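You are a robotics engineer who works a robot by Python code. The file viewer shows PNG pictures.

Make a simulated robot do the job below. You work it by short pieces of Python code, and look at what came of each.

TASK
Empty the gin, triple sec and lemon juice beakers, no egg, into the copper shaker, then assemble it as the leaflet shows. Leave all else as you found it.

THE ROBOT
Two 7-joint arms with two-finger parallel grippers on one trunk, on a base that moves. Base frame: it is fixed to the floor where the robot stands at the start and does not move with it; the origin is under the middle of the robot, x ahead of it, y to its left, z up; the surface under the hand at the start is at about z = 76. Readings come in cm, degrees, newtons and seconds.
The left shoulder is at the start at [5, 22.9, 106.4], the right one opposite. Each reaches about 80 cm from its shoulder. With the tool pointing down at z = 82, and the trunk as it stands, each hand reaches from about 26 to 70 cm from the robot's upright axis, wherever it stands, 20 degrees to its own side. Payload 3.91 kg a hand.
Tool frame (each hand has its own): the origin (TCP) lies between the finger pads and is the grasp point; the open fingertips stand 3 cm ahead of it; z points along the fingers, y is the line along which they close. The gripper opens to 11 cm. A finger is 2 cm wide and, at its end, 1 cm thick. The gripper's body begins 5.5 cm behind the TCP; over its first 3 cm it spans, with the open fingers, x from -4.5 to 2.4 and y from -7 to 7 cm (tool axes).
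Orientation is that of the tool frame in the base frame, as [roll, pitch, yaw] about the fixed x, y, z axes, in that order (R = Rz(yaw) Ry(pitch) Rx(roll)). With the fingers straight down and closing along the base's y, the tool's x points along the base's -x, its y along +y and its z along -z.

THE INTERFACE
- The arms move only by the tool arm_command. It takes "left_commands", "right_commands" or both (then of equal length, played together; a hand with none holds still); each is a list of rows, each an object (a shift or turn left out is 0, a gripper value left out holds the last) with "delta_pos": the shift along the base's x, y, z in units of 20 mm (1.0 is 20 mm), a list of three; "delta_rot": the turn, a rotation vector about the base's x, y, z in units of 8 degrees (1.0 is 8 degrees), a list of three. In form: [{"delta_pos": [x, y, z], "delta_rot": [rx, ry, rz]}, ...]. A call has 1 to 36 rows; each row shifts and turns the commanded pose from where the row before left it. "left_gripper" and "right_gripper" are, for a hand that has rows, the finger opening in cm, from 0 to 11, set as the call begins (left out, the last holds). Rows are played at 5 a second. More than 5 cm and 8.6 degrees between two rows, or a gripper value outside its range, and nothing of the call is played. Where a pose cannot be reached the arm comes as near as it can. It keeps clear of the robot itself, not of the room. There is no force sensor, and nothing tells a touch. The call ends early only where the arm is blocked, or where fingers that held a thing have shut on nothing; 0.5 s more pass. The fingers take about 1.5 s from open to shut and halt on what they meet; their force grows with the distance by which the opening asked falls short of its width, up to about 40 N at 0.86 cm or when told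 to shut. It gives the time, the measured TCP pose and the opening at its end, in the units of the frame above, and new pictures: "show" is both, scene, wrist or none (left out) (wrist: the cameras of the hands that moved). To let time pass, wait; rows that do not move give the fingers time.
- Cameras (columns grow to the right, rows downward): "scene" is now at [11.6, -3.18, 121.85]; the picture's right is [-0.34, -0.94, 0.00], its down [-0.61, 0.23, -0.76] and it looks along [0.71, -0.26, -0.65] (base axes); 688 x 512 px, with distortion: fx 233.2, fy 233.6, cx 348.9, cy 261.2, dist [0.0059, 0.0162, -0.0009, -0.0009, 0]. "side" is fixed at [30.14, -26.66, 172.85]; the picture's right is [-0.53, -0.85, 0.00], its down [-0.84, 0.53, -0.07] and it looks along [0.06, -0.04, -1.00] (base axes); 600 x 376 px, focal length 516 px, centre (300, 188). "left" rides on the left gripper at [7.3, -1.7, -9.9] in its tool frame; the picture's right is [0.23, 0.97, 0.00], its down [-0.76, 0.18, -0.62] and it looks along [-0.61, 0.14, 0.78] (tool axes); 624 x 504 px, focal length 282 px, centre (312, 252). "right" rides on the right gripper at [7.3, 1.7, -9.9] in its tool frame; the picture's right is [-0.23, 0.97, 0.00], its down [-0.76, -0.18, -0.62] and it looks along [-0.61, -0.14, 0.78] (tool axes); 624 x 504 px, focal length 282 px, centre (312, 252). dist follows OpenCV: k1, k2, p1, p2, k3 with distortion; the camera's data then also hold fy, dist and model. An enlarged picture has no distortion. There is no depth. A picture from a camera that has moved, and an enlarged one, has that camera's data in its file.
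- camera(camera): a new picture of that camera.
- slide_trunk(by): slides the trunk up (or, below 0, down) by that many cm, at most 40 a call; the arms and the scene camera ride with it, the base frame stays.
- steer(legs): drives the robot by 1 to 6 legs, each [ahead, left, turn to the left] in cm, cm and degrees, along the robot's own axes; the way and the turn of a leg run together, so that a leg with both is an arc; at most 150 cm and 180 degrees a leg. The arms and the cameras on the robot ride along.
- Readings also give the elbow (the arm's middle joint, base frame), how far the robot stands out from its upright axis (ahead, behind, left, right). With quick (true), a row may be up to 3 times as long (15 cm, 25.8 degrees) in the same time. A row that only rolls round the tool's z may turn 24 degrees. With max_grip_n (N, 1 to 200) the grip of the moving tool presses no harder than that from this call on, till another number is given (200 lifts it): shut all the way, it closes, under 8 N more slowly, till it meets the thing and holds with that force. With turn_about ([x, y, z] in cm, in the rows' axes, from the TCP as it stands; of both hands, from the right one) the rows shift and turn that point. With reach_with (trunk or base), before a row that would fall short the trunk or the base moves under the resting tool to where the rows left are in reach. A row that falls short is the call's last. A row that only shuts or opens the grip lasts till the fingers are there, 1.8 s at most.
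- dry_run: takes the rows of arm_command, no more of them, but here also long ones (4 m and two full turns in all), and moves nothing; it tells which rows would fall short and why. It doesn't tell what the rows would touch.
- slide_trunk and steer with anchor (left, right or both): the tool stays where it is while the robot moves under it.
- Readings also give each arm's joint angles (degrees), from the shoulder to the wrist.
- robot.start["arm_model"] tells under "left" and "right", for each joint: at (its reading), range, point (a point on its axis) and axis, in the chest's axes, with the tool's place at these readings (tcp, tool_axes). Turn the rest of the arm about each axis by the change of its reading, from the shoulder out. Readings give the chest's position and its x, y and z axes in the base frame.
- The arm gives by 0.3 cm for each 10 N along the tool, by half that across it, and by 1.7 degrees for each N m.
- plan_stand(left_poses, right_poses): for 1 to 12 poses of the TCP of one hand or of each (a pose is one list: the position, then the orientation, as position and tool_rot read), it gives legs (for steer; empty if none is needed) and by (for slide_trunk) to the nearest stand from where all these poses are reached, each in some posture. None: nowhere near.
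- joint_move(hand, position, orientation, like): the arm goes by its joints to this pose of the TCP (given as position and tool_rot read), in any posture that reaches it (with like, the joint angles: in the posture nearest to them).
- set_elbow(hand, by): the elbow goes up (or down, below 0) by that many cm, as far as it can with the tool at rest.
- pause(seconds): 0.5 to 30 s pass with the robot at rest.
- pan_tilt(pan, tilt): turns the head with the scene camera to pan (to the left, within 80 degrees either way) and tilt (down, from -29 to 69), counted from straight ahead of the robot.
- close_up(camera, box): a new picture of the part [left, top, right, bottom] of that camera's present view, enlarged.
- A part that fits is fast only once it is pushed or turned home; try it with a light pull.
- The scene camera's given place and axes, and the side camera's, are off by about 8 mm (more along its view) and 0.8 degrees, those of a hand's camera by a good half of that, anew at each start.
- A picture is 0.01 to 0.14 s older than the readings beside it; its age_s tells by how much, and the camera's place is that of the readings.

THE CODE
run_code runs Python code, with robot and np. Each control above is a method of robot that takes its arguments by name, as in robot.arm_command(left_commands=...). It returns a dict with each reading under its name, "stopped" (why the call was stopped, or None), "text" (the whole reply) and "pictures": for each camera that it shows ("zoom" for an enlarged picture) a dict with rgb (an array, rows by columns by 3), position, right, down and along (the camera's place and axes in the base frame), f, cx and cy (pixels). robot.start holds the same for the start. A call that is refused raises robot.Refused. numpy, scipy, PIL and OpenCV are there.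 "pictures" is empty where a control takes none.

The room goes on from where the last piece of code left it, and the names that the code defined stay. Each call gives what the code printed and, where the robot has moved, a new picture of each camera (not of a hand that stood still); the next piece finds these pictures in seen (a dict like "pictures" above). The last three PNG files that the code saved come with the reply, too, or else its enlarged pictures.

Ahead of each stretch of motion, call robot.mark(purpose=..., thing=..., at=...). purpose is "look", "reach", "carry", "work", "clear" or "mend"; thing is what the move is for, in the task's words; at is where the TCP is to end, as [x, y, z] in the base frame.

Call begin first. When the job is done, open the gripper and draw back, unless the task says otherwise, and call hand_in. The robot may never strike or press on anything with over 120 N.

Request:
begin()

```text
The code runs in /workdir/runs/start0.
time_s: 0.0
left_position: [45.9, 2.58, 104.99]
left_tool_rot: [180.0, 0.0, 180.0]
left_grip_width: 10.99
left_joint angles: [106.6, 14.8, -80.5, 81.3, -75.7, 105.6, -110.2]
left_elbow: [33.86, 28.86, 115.44]
right_position: [32.63, -26.07, 95.2]
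right_tool_rot: [179.9, 0.1, 180.0]
right_grip_width: 10.98
right_joint angles: [65.4, 62.9, -43.8, 131.4, -82.3, 115.2, -114.3]
right_elbow: [19.76, -49.89, 101.44]
trunk travel left (down, up): [-28.4, 21.9]
robot x, y, heading: [-0.5, 0.27, 0.2]
stands out: [50.4, 29.5, 35.3, 56.9]
chest position: [0.0, 0.1, 106.36]
chest axes: [[1.0, 0.0, 0.0], [0.0, 1.0, 0.0], [0.0, 0.0, 1.0]]
head pan, tilt: [-20.1, 40.8]
at 0 s; pictures: scene, right, left, side
```

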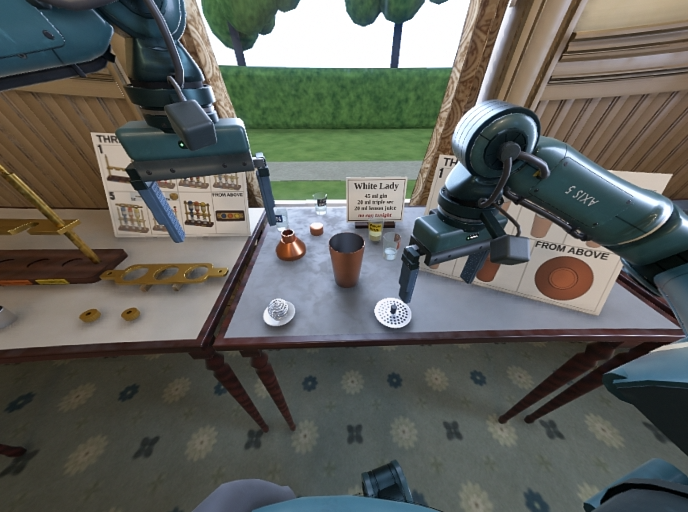

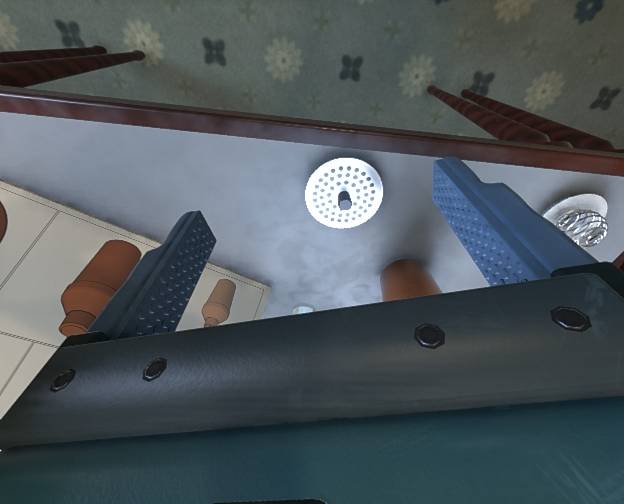

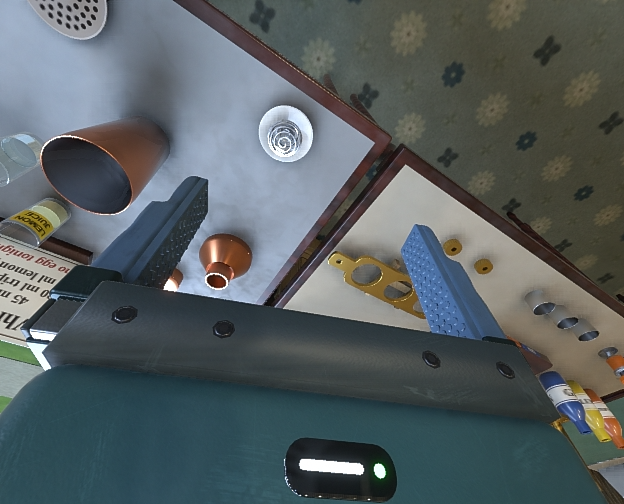

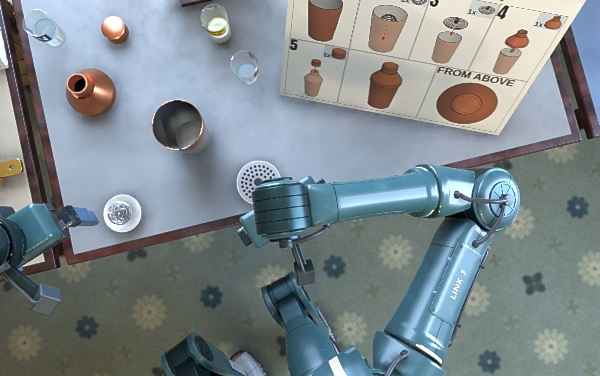

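```python
from PIL import Image
def zoom(cam, box, name):
    r = robot.close_up(camera=cam, box=box)
    p = r['pictures']['zoom']
    Image.fromarray(p['rgb']).save(name)
    print(name, p['rgb'].shape, {k:v for k,v in p.items() if k!='rgb'})
    return p
z1=zoom('side',[270,0,600,150],'a.png')
z2=zoom('scene',[260,160,430,300],'b.png')
z3=zoom('scene',[410,140,688,330],'c.png')
print(robot.start.keys())
print(robot.start['arm_model'])
```

```text
a.png (376, 600, 3) {'position': array([ 30.14, -26.66, 172.85]), 'right': array([-0.5341, -0.8454,  0.    ]), 'down': array([-0.8434,  0.5328, -0.069 ]), 'along': array([ 0.0584, -0.0369, -0.9976]), 'f': 939.1, 'cx': 54.5, 'cy': 341.8, 'age_s': 0.025}
b.png (510, 688, 3) {'position': array([ 11.6 ,  -3.18, 121.85]), 'right': array([-0.3444, -0.9388,  0.    ]), 'down': array([-0.6138,  0.2252, -0.7566]), 'along': array([ 0.7103, -0.2606, -0.6538]), 'f': 851.7, 'cx': 357.8, 'cy': 367.9, 'age_s': 0.053}
c.png (510, 688, 3) {'position': array([ 11.6 ,  -3.18, 121.85]), 'right': array([-0.3444, -0.9388,  0.    ]), 'down': array([-0.6138,  0.2252, -0.7566]), 'along': array([ 0.7103, -0.2606, -0.6538]), 'f': 622.9, 'cx': -162.7, 'cy': 323.8, 'age_s': 0.053}
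dict_keys(['stopped', 'text', 'time_s', 'left_position', 'left_tool_rot', 'left_grip_width', 'left_joint angles', 'left_elbow', 'right_position', 'right_tool_rot', 'right_grip_width', 'right_joint angles', 'right_elbow', 'trunk travel left (down, up)', 'robot x, y, heading', 'stands out', 'chest position', 'chest axes', 'head pan, tilt', 'pictures', 'arm_model'])
{'left': {'at': [106.55, 14.81, -80.48, 81.32, -75.73, 105.62, -110.17], 'range': [[-66.0, 170.0], [-23.0, 147.0], [-147.0, 147.0], [2.0, 144.0], [-164.0, 164.0], [-115.0, 115.0], [-172.0, 172.0]], 'point': [[5.0, 16.46, 0.0], [5.0, 22.9, 0.0], [13.62, 25.28, 2.56], [34.12, 28.92, 9.0], [39.08, 21.03, 12.06], [45.86, 2.59, 17.55], [45.86, 2.59, 12.05]], 'axis': [[0.0, -1.0, 0.0], [-0.2849, 0.0, 0.9586], [-0.9267, -0.2556, -0.2754], [0.3215, -0.1599, -0.9333], [-0.3322, 0.904, -0.2693], [0.9386, 0.3449, 0.0001], [-0.0001, 0.0, 1.0]], 'slides': [False, False, False, False, False, False, False], 'tcp': [45.86, 2.59, -1.45], 'tool_axes': [[-1.0, -0.0001, -0.0001], [-0.0001, 1.0, 0.0], [0.0001, 0.0, -1.0]]}, 'right': {'at': [65.36, 62.92, -43.79, 131.35, -82.31, 115.16, -114.34], 'range': [[-66.0, 170.0], [-23.0, 147.0], [-147.0, 147.0], [2.0, 144.0], [-164.0, 164.0], [-115.0, 115.0], [-172.0, 172.0]], 'point': [[5.0, -16.46, 0.0], [5.0, -22.9, 0.0], [8.85, -31.18, -1.77], [19.55, -49.87, -5.09], [24.89, -42.87, -0.76], [32.5, -26.05, 7.91], [32.5, -26.05, 2.41]], 'axis': [[0.0, -1.0, 0.0], [-0.417, 0.0, -0.9089], [0.4138, -0.8903, -0.1899], [-0.2957, -0.3287, 0.897], [0.3729, 0.8247, 0.4252], [-0.9112, 0.4121, -0.0001], [0.0001, -0.0001, -1.0]], 'slides': [False, False, False, False, False, False, False], 'tcp': [32.5, -26.05, -11.09], 'tool_axes': [[-1.0, -0.0001, -0.0001], [-0.0001, 1.0, -0.0001], [0.0001, -0.0001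, -1.0]]}}
at 0 s; pictures: a.png, b.png, c.png
```

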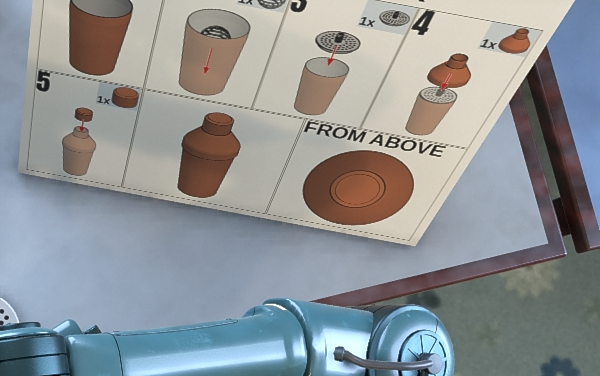

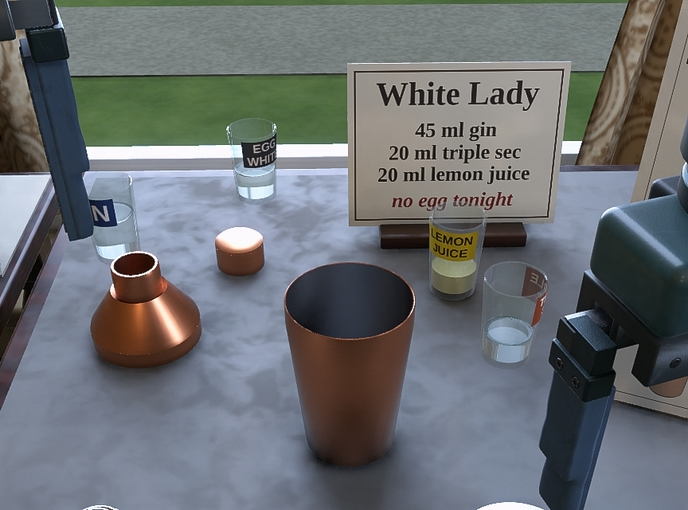

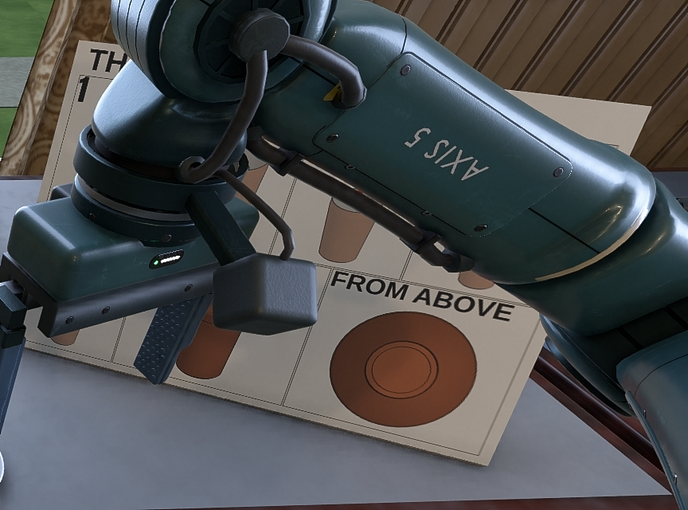

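```python
z1=zoom('side',[280,0,440,100],'a.png')
z2=zoom('side',[420,0,580,100],'b.png')
z3=zoom('side',[10,0,290,175],'c.png')
```

```text
a.png (376, 600, 3) {'position': array([ 30.14, -26.66, 172.85]), 'right': array([-0.5341, -0.8454,  0.    ]), 'down': array([-0.8434,  0.5328, -0.069 ]), 'along': array([ 0.0584, -0.0369, -0.9976]), 'f': 1937.0, 'cx': 75.0, 'cy': 705.0, 'age_s': 0.025}
b.png (376, 600, 3) {'position': array([ 30.14, -26.66, 172.85]), 'right': array([-0.5341, -0.8454,  0.    ]), 'down': array([-0.8434,  0.5328, -0.069 ]), 'along': array([ 0.0584, -0.0369, -0.9976]), 'f': 1937.0, 'cx': -450.0, 'cy': 705.0, 'age_s': 0.025}
c.png (376, 600, 3) {'position': array([ 30.14, -26.66, 172.85]), 'right': array([-0.5341, -0.8454,  0.    ]), 'down': array([-0.8434,  0.5328, -0.069 ]), 'along': array([ 0.0584, -0.0369, -0.9976]), 'f': 1106.8, 'cx': 621.4, 'cy': 402.9, 'age_s': 0.025}
at 0 s; pictures: a.png, b.png, c.png
```

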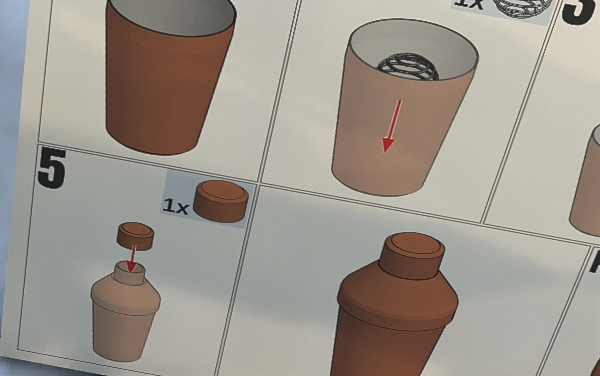

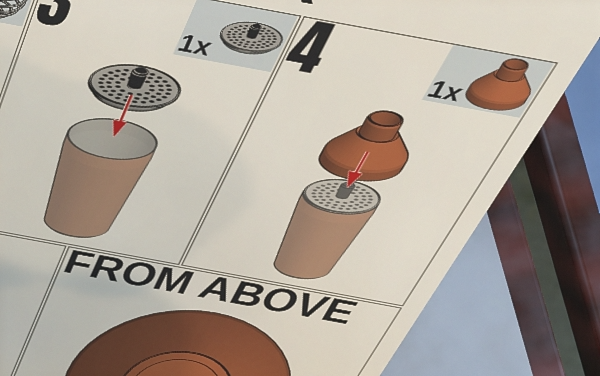

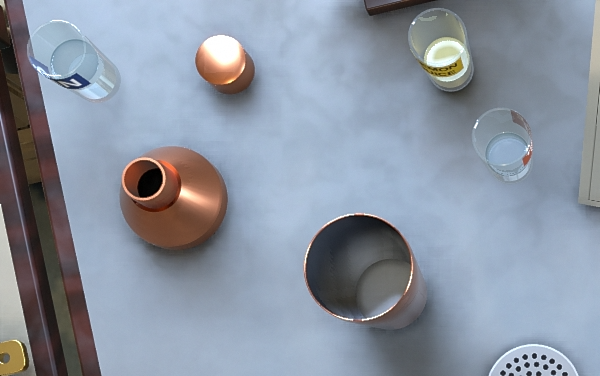

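```python
z4=zoom('scene',[245,285,315,337],'a.png')
z5=zoom('scene',[358,285,428,337],'b.png')
z6=zoom('side',[80,140,300,260],'c.png')
```

```text
a.png (510, 688, 3) {'position': array([ 11.6 ,  -3.18, 121.85]), 'right': array([-0.3444, -0.9388,  0.    ]), 'down': array([-0.6138,  0.2252, -0.7566]), 'along': array([ 0.7103, -0.2606, -0.6538]), 'f': 2290.7, 'cx': 1019.2, 'cy': -233.6, 'age_s': 0.053}
b.png (510, 688, 3) {'position': array([ 11.6 ,  -3.18, 121.85]), 'right': array([-0.3444, -0.9388,  0.    ]), 'down': array([-0.6138,  0.2252, -0.7566]), 'along': array([ 0.7103, -0.2606, -0.6538]), 'f': 2290.6, 'cx': -89.3, 'cy': -233.6, 'age_s': 0.053}
c.png (376, 600, 3) {'position': array([ 30.14, -26.66, 172.85]), 'right': array([-0.5341, -0.8454,  0.    ]), 'down': array([-0.8434,  0.5328, -0.069 ]), 'along': array([ 0.0584, -0.0369, -0.9976]), 'f': 1408.7, 'cx': 600.0, 'cy': 155.3, 'age_s': 0.025}
at 0 s; pictures: a.png, b.png, c.png
```

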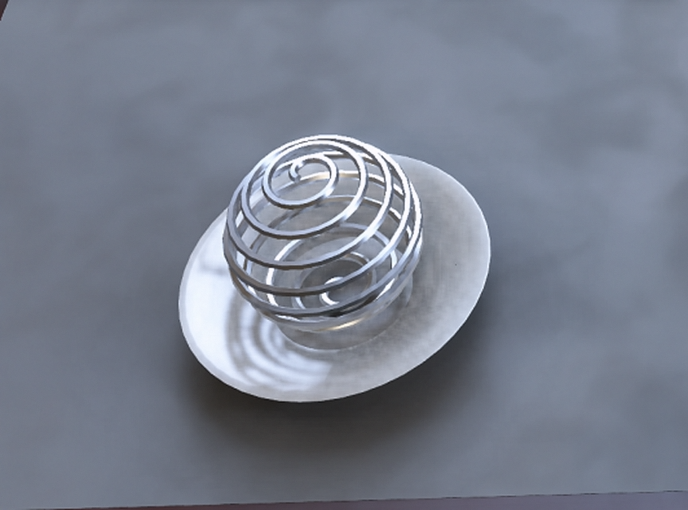

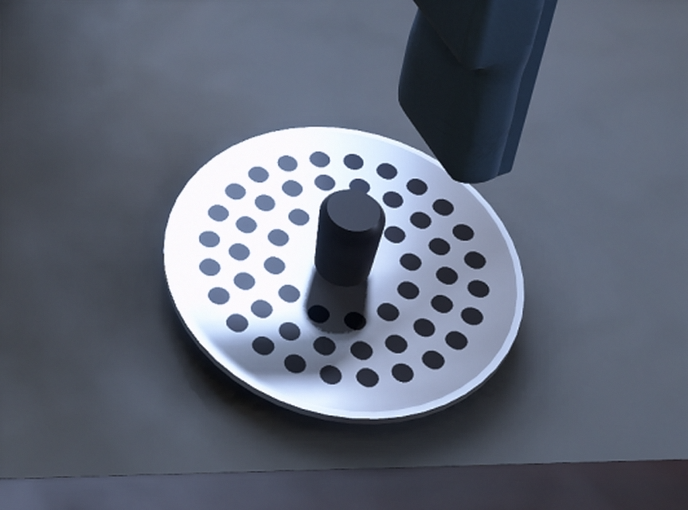

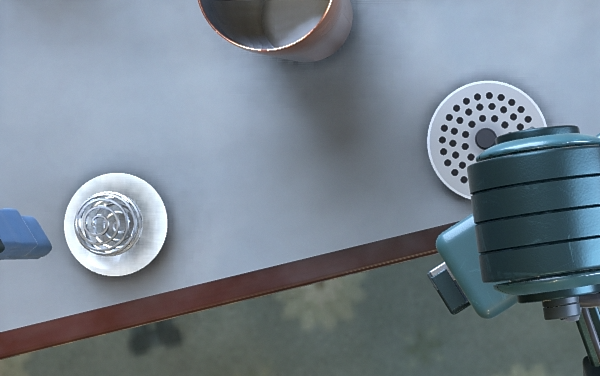

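```python
P={}
def zoom(cam, box, name, key=None):
    r = robot.close_up(camera=cam, box=box)
    p = r['pictures']['zoom']
    if name: Image.fromarray(p['rgb']).save(name)
    if key: P[key]=p
    return p
P['sc_ball']=z4;P['sc_str']=z5;P['sd_ballstr']=z6;P['sd_all']=z3
zoom('scene',[305,225,395,292],'a.png','sc_cup')
zoom('side',[130,95,230,158],'b.png','sd_cup')
zoom('left',[20,100,190,237],'c.png','lf_cup')
print({k:v for k,v in P['lf_cup'].items() if k!='rgb'})
for c in robot.start['pictures']: print(c,{k:v for k,v in robot.start['pictures'][c].items() if k!='rgb'})
```

```text
{'position': array([ 38.52,   0.91, 114.88]), 'right': array([-0.2284,  0.9735, -0.    ]), 'down': array([0.7612, 0.1785, 0.6234]), 'along': array([ 0.6069,  0.1424, -0.7819]), 'f': 1036.9, 'cx': 1071.8, 'cy': 558.5, 'age_s': 0.032}
scene {'position': array([ 11.6 ,  -3.18, 121.85]), 'right': array([-0.3444, -0.9388,  0.    ]), 'down': array([-0.6138,  0.2252, -0.7566]), 'along': array([ 0.7103, -0.2606, -0.6538]), 'f': 233.2, 'cx': 348.9, 'cy': 261.2, 'fy': 233.6, 'dist': array([ 0.0059,  0.0162, -0.0009, -0.0009,  0.    ]), 'model': 'radial', 'age_s': 0.053}
right {'position': array([ 25.08, -24.29, 105.21]), 'right': array([ 2.280e-01,  9.737e-01, -1.000e-04]), 'down': array([ 0.7622, -0.1784,  0.6224]), 'along': array([ 0.6059, -0.142 , -0.7828]), 'f': 282.5, 'cx': 312.0, 'cy': 252.0, 'age_s': 0.041}
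left {'position': array([ 38.52,   0.91, 114.88]), 'right': array([-0.2284,  0.9735, -0.    ]), 'down': array([0.7612, 0.1785, 0.6234]), 'along': array([ 0.6069,  0.1424, -0.7819]), 'f': 282.5, 'cx': 312.0, 'cy': 252.0, 'age_s': 0.032}
side {'position': array([ 30.14, -26.66, 172.85]), 'right': array([-0.5341, -0.8454,  0.    ]), 'down': array([-0.8434,  0.5328, -0.069 ]), 'along': array([ 0.0584, -0.0369, -0.9976]), 'f': 516.5, 'cx': 300.0, 'cy': 188.0, 'age_s': 0.025}
at 0 s; pictures: a.png, b.png, c.png
```

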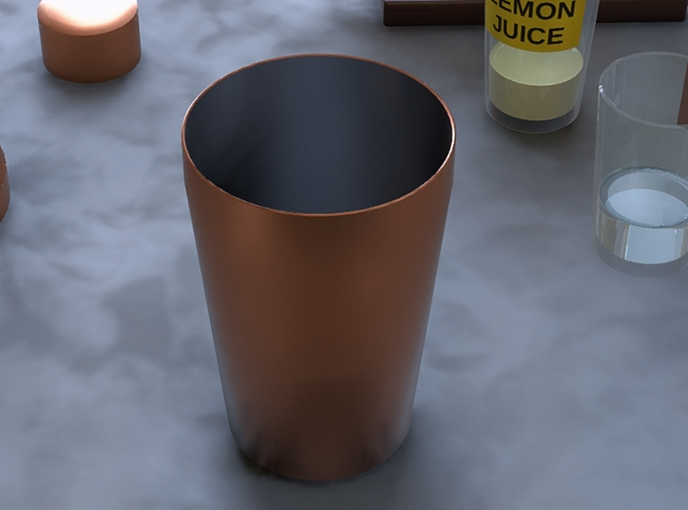

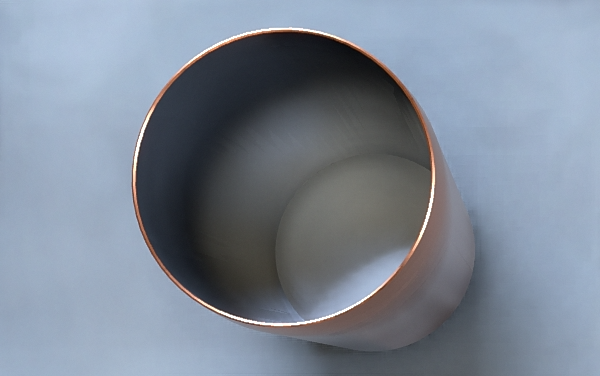

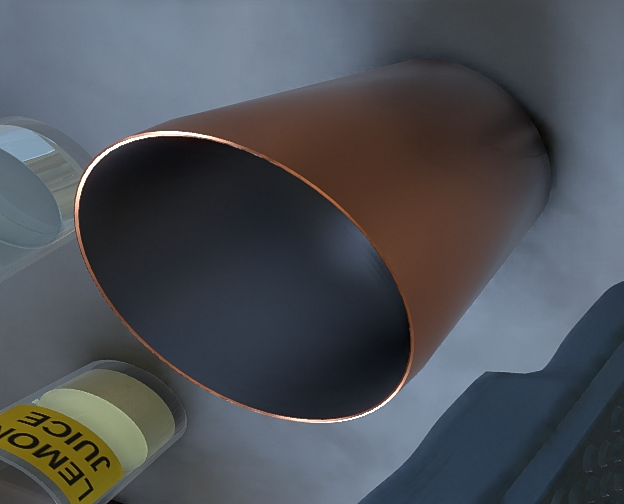

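```python
zoom('scene',[262,208,332,266],'a.png','sc_top')
zoom('side',[20,5,160,125],'b.png','sd_top')
zoom('left',[155,215,265,304],'c.png','lf_top')
```

```text
at 0 s; pictures: a.png, b.png, c.png
```

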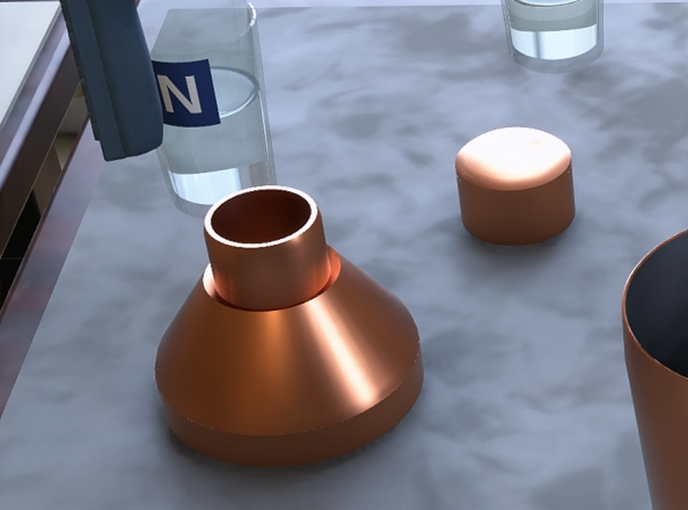

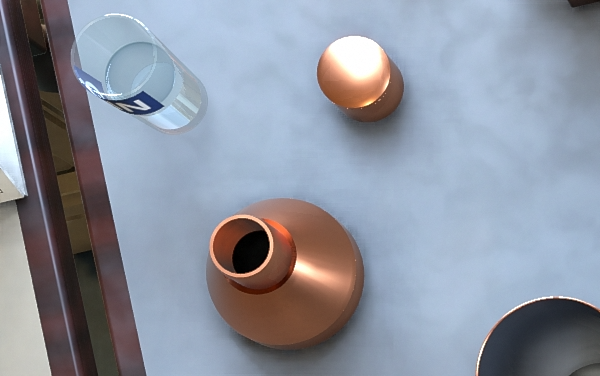

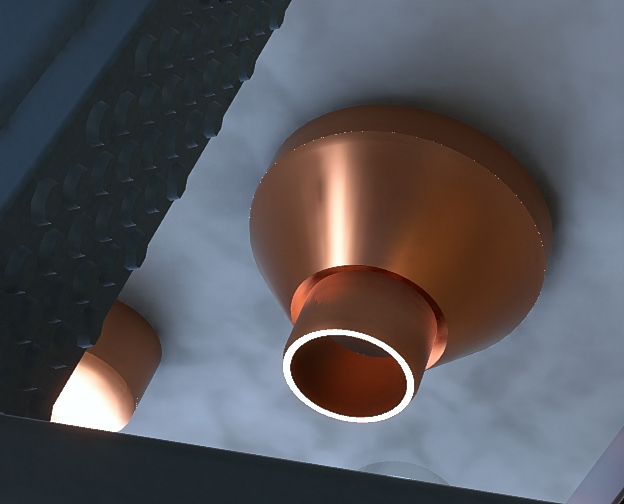

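```python
zoom('scene',[350,210,420,265],'a.png','sc_bk')
zoom('side',[170,0,300,90],'b.png','sd_bk')
zoom('left',[0,125,150,255],'c.png','lf_bk')
```

```text
at 0 s; pictures: a.png, b.png, c.png
```

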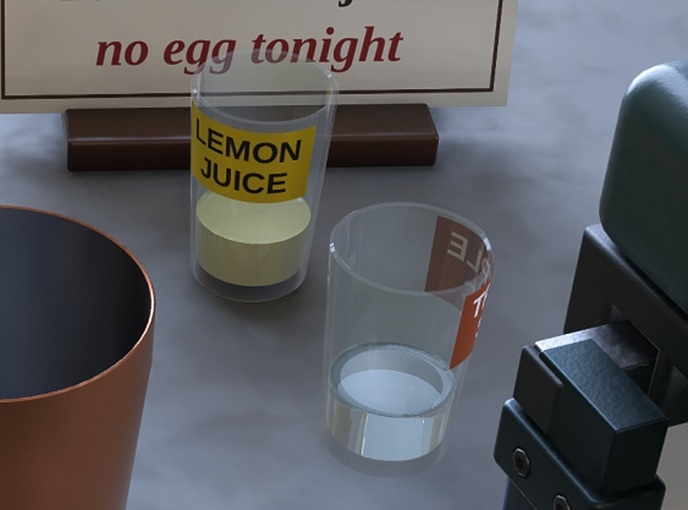

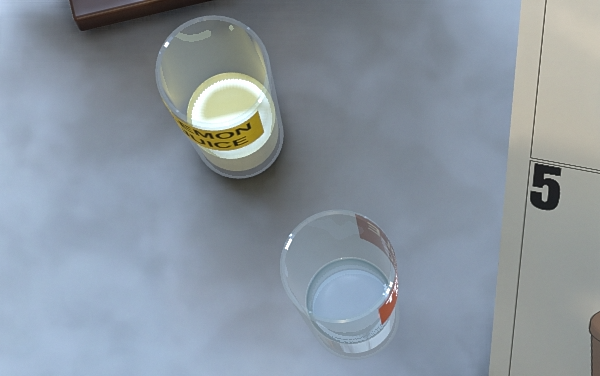

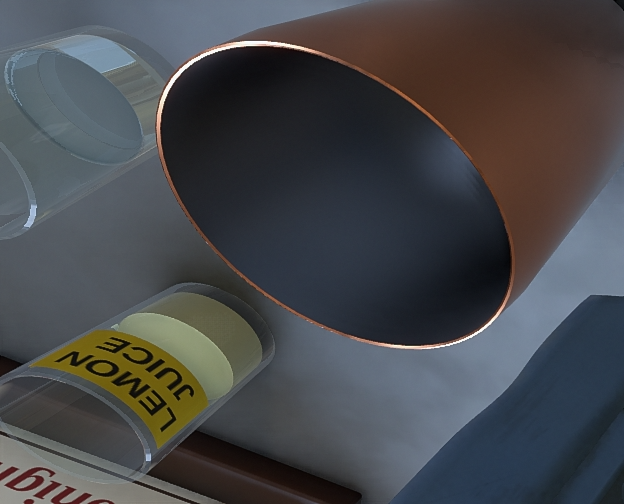

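```python
zoom('left',[240,95,335,172],'a.png','lf_ball')
zoom('right',[285,145,405,242],'b.png','rt_str')
zoom('right',[520,175,624,259],'c.png','rt_ball')
```

```text
at 0 s; pictures: a.png, b.png, c.png
```

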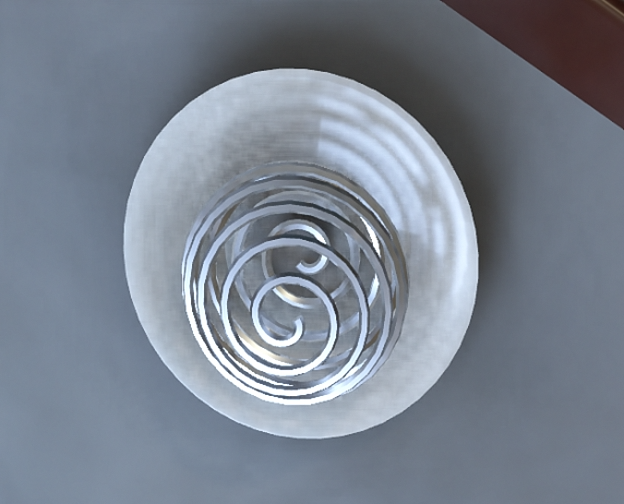

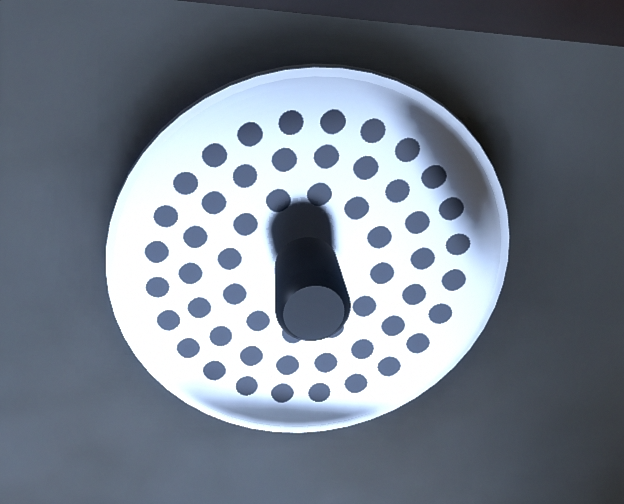

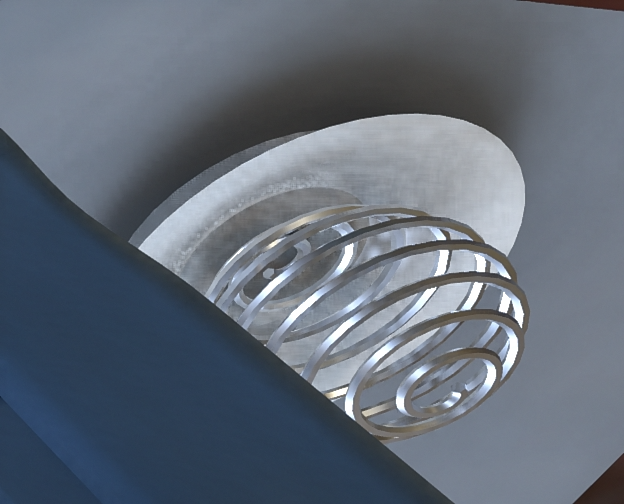

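```python
zoom('scene',[262,186,334,240],'a.png','sc_gin')
zoom('side',[0,0,100,63],'b.png','sd_gin')
zoom('side',[72,182,172,245],'c.png','sd_ball')
```

```text
at 0 s; pictures: a.png, b.png, c.png
```

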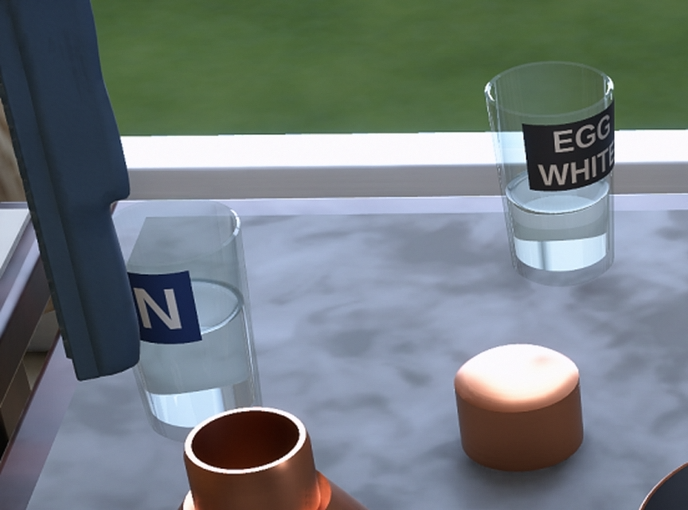

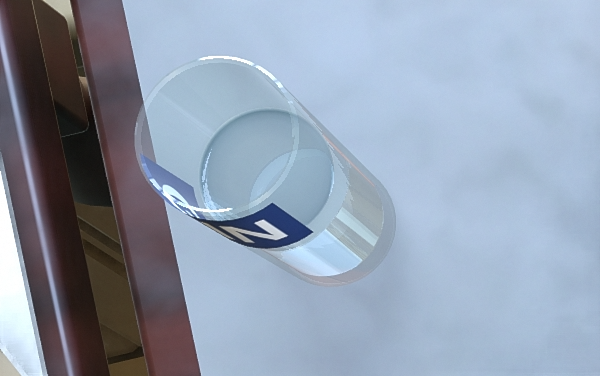

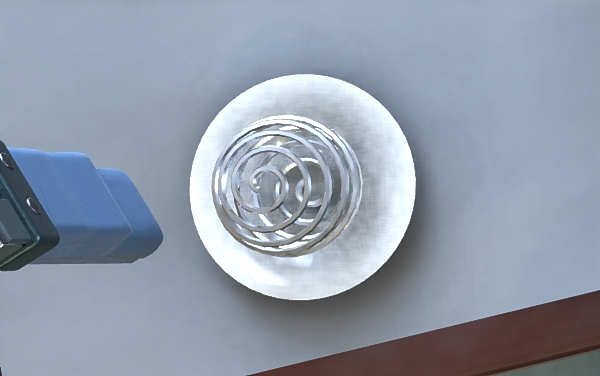

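```python
from scipy.spatial.transform import Rotation as Rot
from scipy.optimize import least_squares
import cv2
CAM={'sc':0,'sd':1,'lf':2,'rt':3}
def camof(key,cp):
    p=P[key]; i=CAM[key[:2]]
    R=np.array([p['right'],p['down'],p['along']]).T
    u,_,vt=np.linalg.svd(R); R=u@vt
    d=cp[6*i:6*i+6]
    return np.array(p['position'])+R@d[:3], R@Rot.from_rotvec(np.radians(d[3:])).as_matrix(), p['f'],p['cx'],p['cy']
def proj(key,X,cp):
    t,R,f,cx,cy=camof(key,cp)
    q=(np.atleast_2d(X)-t)@R
    return np.c_[cx+f*q[:,0]/q[:,2],cy+f*q[:,1]/q[:,2]]
def ray(key,uv,cp):
    t,R,f,cx,cy=camof(key,cp)
    d=R@np.array([(uv[0]-cx)/f,(uv[1]-cy)/f,1]);return t,d/np.linalg.norm(d)
def atz(key,uv,z,cp):
    t,d=ray(key,uv,cp);return t+d*(z-t[2])/d[2]
TH=np.linspace(0,2*np.pi,241)
def circ(x,y,z,r): return np.c_[x+r*np.cos(TH),y+r*np.sin(TH),np.full_like(TH,z)]
def sdist(poly,pts):
    out=[]
    c=poly.mean(0)
    for p in np.array(pts,float):
        a=poly[:-1];b=poly[1:];ab=b-a
        t=np.clip(((p-a)*ab).sum(1)/(ab*ab).sum(1),0,1)
        q=a+ab*t[:,None];d=np.linalg.norm(q-p,axis=1);i=d.argmin()
        out.append(d[i]*np.sign((p-q[i])@(q[i]-c)))
    return np.array(out)
OBS={
('cup','rim'):{'sc_cup':[(181,135),(318,53),(457,135),(320,216)],'sd_cup':[(132,178),(285,27),(436,178),(280,327)],'lf_cup':[(74,212),(165,131),(414,335),(322,423)]},
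('cup','base'):{'sc_cup':[(320,480)],'sd_cup':[(475,255),(380,351)],'lf_cup':[(430,58),(551,170),(510,94)]},
('top','rim'):{'sc_top':[(204,220),(265,185),(319,212),(258,248)],'sd_top':[(210,246),(242,214),(274,246),(242,278)],'lf_top':[(283,367),(338,329),(415,385),(360,423)]},
('top','sk'):{'sc_top':[(155,370),(275,435)],'lf_top':[(250,220),(370,131),(545,262)],'sd_top':[(206,272)]},
('top','base'):{'sc_top':[(275,466),(424,375)],'lf_top':[(385,104),(552,235)],'sd_top':[(365,275),(290,350)]},
('cap','rim'):{'sc_top':[(455,163),(572,160),(514,191)],'sd_top':[(317,72),(353,35),(390,72),(353,108)]},
('cap','base'):{'sc_top':[(518,245),(576,213),(461,215)],'sd_top':[(404,88),(368,123)],'lf_top':[(162,350)]},
('str','rim'):{'sc_str':[(163,255),(325,126),(524,295),(365,418)],'rt_str':[(106,260),(318,67),(509,240),(297,433)],'sd_ballstr':[(427,140),(487,81)]},
('str','knob'):{'sc_str':[(327,210),(380,211),(353,189),(354,231)],'rt_str':[(283,313),(344,311),(314,286),(313,338)]},
('sau','rim'):{'sc_ball':[(179,310),(300,402),(491,245),(400,154)],'lf_ball':[(124,240),(290,68),(479,268),(312,438)],'sd_ball':[(190,187),(303,74),(416,187),(303,300)],'rt_ball':[(415,114),(525,195),(200,185)]},
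('lem','rim'):{'sc_bk':[(191,88),(339,87)],'sd_bk':[(155,72),(213,15),(272,72),(213,131)],'lf_bk':[(50,367),(153,448)]},
('lem','base'):{'sc_bk':[(250,302)],'sd_bk':[(235,179),(284,130)],'lf_bk':[(195,283),(275,345)]},
('tri','rim'):{'sc_bk':[(328,243),(405,202),(494,252),(415,295)],'sd_bk':[(280,267),(338,209),(397,267),(338,325)],'lf_bk':[(38,208)]},
('tri','base'):{'sc_bk':[(385,478),(324,430)],'sd_bk':[(352,359)],'lf_bk':[(85,25)]},
('gin','rim'):{'sd_gin':[(135,136),(217,56),(299,136),(217,215)],'sc_gin':[(242,225),(185,201)]},
('gin','base'):{'sd_gin':[(396,220),(330,287)],'sc_gin':[(195,441)],'lf_top':[(395,461)]},
}
cp0=np.zeros(24)
def bundle(OBS,extra=None,verbose=True):
    objs=sorted({k[0] for k in OBS}); keys=list(OBS)
    x0=list(cp0)+[76.]
    zi={'rim':82,'base':76,'sk':77,'knob':79}
    for o in objs:
        k=(o,'rim'); im=[i for i in OBS[k] if len(OBS[k][i])>=4][0]
        x0+=list(atz(im,np.mean(OBS[k][im],0),82,cp0)[:2])
    for k in keys: x0+=[zi.get(k[1],80),3]
    def unpack(x):
        C={}
        for j,k in enumerate(keys):
            i=25+2*objs.index(k[0]); m=25+2*len(objs)+2*j
            C[k]=(x[i],x[i+1],x[24] if k[1]=='base' else x[m],x[m+1])
        return C
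    def res(x,rep=False):
        cp=x[:24];C=unpack(x);r=[]
        for k in keys:
            for im,pts in OBS[k].items():
                d=sdist(proj(im,circ(*C[k]),cp),pts)
                if rep: print(k,im,d.round(1))
                r+=list(d/1.5)
        sig=np.array([.5,.5,.8,.5,.5,.5]*2+[.3,.3,.45,.3,.3,.3]*2)
        r+=list(cp/sig); r.append((x[24]-76)/1.0)
        if extra: r+=list(extra(cp))
        return np.array(r)
    s=least_squares(res,x0)
    s=least_squares(res,s.x,loss='soft_l1',f_scale=2)
    if verbose: res(s.x,True)
    C=unpack(s.x)
    for k in C: print(k,np.round(C[k],2))
    print(s.x[:24].reshape(4,6).round(2), s.x[24])
    return s.x[:24],C
cp,C=bundle(OBS)
```

```text
('cup', 'rim') sc_cup [0.1 0.2 1.  0.5]
('cup', 'rim') sd_cup [ 0.1 -0.3  0.2  0. ]
('cup', 'rim') lf_cup [-0.5 -0.4 -0.7  0.4]
('cup', 'base') sc_cup [-1.6]
('cup', 'base') sd_cup [-0.5  1.2]
('cup', 'base') lf_cup [ 0.3  0.2 -0.1]
('top', 'rim') sc_top [0.5 0.3 0.7 0.8]
('top', 'rim') sd_top [-1.3  0.6  0.5 -0.3]
('top', 'rim') lf_top [-0.5 -0.6 -0.6  0.4]
('top', 'sk') sc_top [0.7 0.4]
('top', 'sk') lf_top [-0.7 -0.4 -0.1]
('top', 'sk') sd_top [0.6]
('top', 'base') sc_top [ 0.4 -0.7]
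('top', 'base') lf_top [ 0.6 -0.7]
('top', 'base') sd_top [ 1.1 -0.2]
('cap', 'rim') sc_top [0.1 0.2 0.2]
('cap', 'rim') sd_top [-0.9  1.  -0.2 -0.4]
('cap', 'base') sc_top [ 0.7 -0.8 -0.1]
('cap', 'base') sd_top [0.2 0.3]
('cap', 'base') lf_top [0.1]
('str', 'rim') sc_str [ 0.4  0.1 -0.2  0. ]
('str', 'rim') rt_str [-0.5  0.2 -0.3  0.3]
('str', 'rim') sd_ballstr [ 0.7 -0.1]
('str', 'knob') sc_str [-0.   0.6  0.4  0.2]
('str', 'knob') rt_str [ 0.3  0.  -0.5 -0.9]
('sau', 'rim') sc_ball [ 0.2  0.8 -0.1  0.5]
('sau', 'rim') lf_ball [-0.3 -0.1 -0.5 -0.6]
('sau', 'rim') sd_ball [-0.1 -0.1 -0.6 -0.8]
('sau', 'rim') rt_ball [-2.   1.3  2.6]
('lem', 'rim') sc_bk [-0.8 -0.4]
('lem', 'rim') sd_bk [ 0.5  1.1 -0.8  0.6]
('lem', 'rim') lf_bk [ 2.  -1.2]
('lem', 'base') sc_bk [0.1]
('lem', 'base') sd_bk [0.4 0.2]
('lem', 'base') lf_bk [-1.7  0.6]
('tri', 'rim') sc_bk [ 0.6 -0.  -1.5 -1.4]
('tri', 'rim') sd_bk [-0.6  0.9  0.3  0.1]
('tri', 'rim') lf_bk [0.9]
('tri', 'base') sc_bk [ 0.8 -1.6]
('tri', 'base') sd_bk [-0.4]
('tri', 'base') lf_bk [1.1]
('gin', 'rim') sd_gin [ 0.2 -0.5 -0.2 -0.3]
('gin', 'rim') sc_gin [ 1.1 -0.2]
('gin', 'base') sd_gin [-0.1  1.1]
('gin', 'base') sc_gin [-1.5]
('gin', 'base') lf_top [-0.3]
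('cup', 'rim') [ 54.58 -18.57  88.58   4.22]
('cup', 'base') [ 54.58 -18.57  76.17   3.16]
('top', 'rim') [71.99 -6.82 83.12  1.84]
('top', 'sk') [71.99 -6.82 77.49  4.49]
('top', 'base') [71.99 -6.82 76.17  4.5 ]
('cap', 'rim') [ 79.67 -16.92  78.55   2.23]
('cap', 'base') [ 79.67 -16.92  76.17   2.26]
('str', 'rim') [ 40.34 -24.6   76.97   4.18]
('str', 'knob') [ 40.34 -24.6   78.95   0.6 ]
('sau', 'rim') [49.12 -0.15 77.21  3.53]
('lem', 'rim') [ 69.04 -33.76  83.39   2.51]
('lem', 'base') [ 69.04 -33.76  76.17   2.04]
('tri', 'rim') [ 58.96 -33.74  83.57   2.49]
('tri', 'base') [ 58.96 -33.74  76.17   1.97]
('gin', 'rim') [85.27 -6.43 83.38  2.45]
('gin', 'base') [85.27 -6.43 76.17  2.1 ]
[[-0.3  -0.03  1.68  0.19  0.47  0.26]
 [ 0.37  0.13 -0.53  0.03  0.05  0.13]
 [ 0.11 -0.16 -0.95  0.43 -0.15 -0.32]
 [ 0.05  0.14  0.75 -0.1  -0.51 -0.4 ]] 76.16653036014984
at 0 s; pictures: none, as the robot has not moved
```

```python
zoom('side',[130,200,430,376],'a.png','sd_body')
zoom('scene',[150,330,688,512],'b.png','sc_body')
zoom('scene',[0,110,300,360],'c.png','sc_lefttable')
for c,k in (('scene','sc0'),('side','sd0'),('left','lf0'),('right','rt0')): P[k]=robot.start['pictures'][c]
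for uv in [(66,265),(240,224),(581,139),(2,30)]: print('edge',atz('sd0',uv,76.2,cp).round(1))
for uv in [(280,95),(499,135)]: print('leaflet base',atz('sd0',uv,76.2,cp).round(1))
for uv in [(67,171),(438,165)]: print('sign foot',atz('sc_bk',uv,76.2,cp).round(1))
print('egg',atz('sc_gin',(563,262),76.2,cp).round(1))
for uv in [(115,237),(250,236),(228,280),(105,283)]: print('left table things',atz('sc0',uv,76.2,cp).round(1))
def tri(obs):
    A=np.zeros((3,3));b=np.zeros(3)
    for k,uv in obs:
        t,d=ray(k,uv,cp);M=np.eye(3)-np.outer(d,d);A+=M;b+=M@t
    X=np.linalg.solve(A,b)
    return X,[np.round(proj(k,X,cp)[0]-uv,1) for k,uv in obs]
print(tri([('sc0',(385,482)),('sd0',(288,300))]))
print(robot.plan_stand(left_poses=[[79.7,-16.9,79.6,180,0,-30],[72,-6.8,84,180,0,-30],[54.6,-18.6,100,180,0,-30]])['text'])
```

```text
edge [46.7 14.  76.2]
edge [ 35.8 -17.4  76.2]
edge [ 14.8 -80.6  76.2]
edge [92.   1.5 76.2]
leaflet base [ 52.6 -36.9  76.2]
leaflet base [ 23.7 -67.9  76.2]
sign foot [ 77.2 -30.   76.2]
sign foot [ 72.6 -43.4  76.2]
egg [ 91.3 -21.7  76.2]
left table things [100.3  46.8  76.2]
left table things [85.2  4.7 76.2]
left table things [65.6 11.3 76.2]
left table things [75.8 41.6 76.2]
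(array([ 16.47437629, -14.33377259,  47.39814118]), [array([2.8, 2.4]), array([-2.7, -1.2])])
legs: [[22.5, -15.0, 0.0], [0.0, 0.0, -15.0]]
by: -10.0
at 0 s; pictures: scene, side, a.png, b.png, c.png
```

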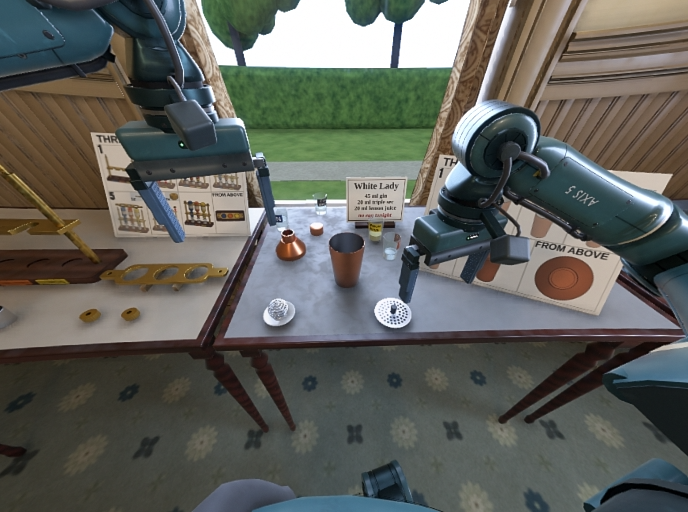

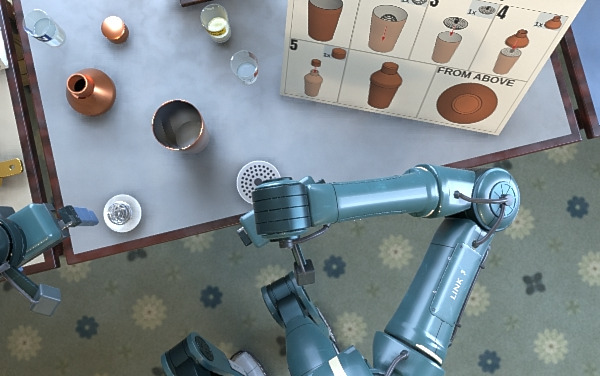

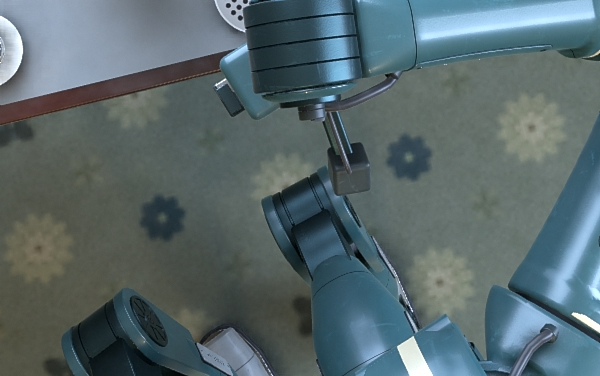

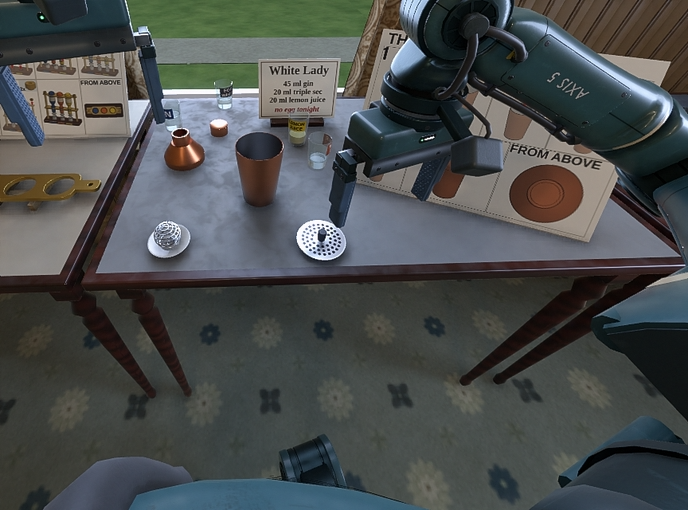

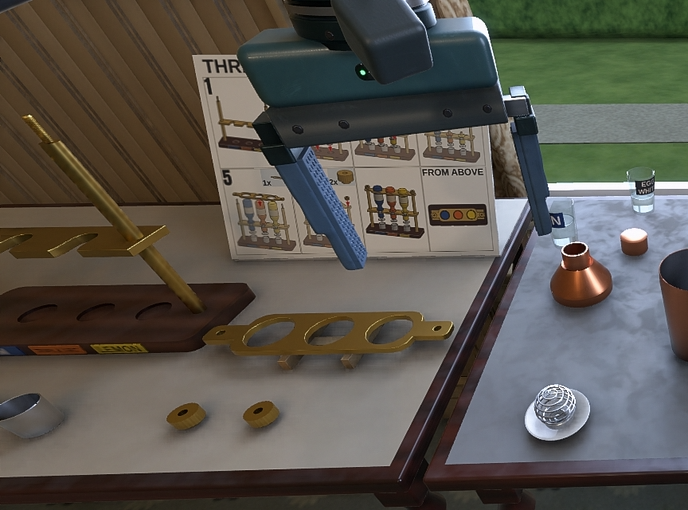

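```python
zoom('scene',[385,95,560,310],None,'sc_rh')
zoom('scene',[95,20,300,250],None,'sc_lh')
zoom('side',[215,165,385,295],None,'sd_rh')
def Rof(rpy): return Rot.from_euler('xyz',rpy,degrees=True).as_matrix()
def boxedges(lo,hi):
    c=np.array([[x,y,z] for x in (lo[0],hi[0]) for y in (lo[1],hi[1]) for z in (lo[2],hi[2])],float)
    return [c[[i,j]] for i in range(8) for j in range(i) if bin(i^j).count('1')==1]
def draw(key,polys,name,cols=None,scale=1.5):
    im=cv2.resize(P[key]['rgb'],None,fx=scale,fy=scale,interpolation=cv2.INTER_CUBIC)
    for i,pl in enumerate(polys):
        uv=proj(key,pl,cp)*scale
        cv2.polylines(im,[np.round(uv*16).astype(np.int32)],False,cols[i] if cols else (0,255,0),1,cv2.LINE_AA,4)
    Image.fromarray(im).save(name)
def handpolys(pos,R):
    pl=boxedges([-4.5,-7,-8.5],[2.4,7,-5.5])+boxedges([-1,5.5,-5.5],[1,6.5,3])+boxedges([-1,-6.5,-5.5],[1,-5.5,3])
    pl+=[circ(0,0,-12,4),circ(0,0,-15,4),circ(0,0,-19,4),circ(7.3,0,-9.9,.3)]
    return [np.array(pos)+p@R.T for p in pl]
S=robot.start
draw('sc_rh',handpolys(S['right_position'],Rof(S['right_tool_rot'])),'a.png')
draw('sc_lh',handpolys(S['left_position'],Rof(S['left_tool_rot'])),'b.png')
draw('sd_rh',handpolys(S['right_position'],Rof(S['right_tool_rot'])),'c.png')
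```

```text
at 0 s; pictures: a.png, b.png, c.png
```

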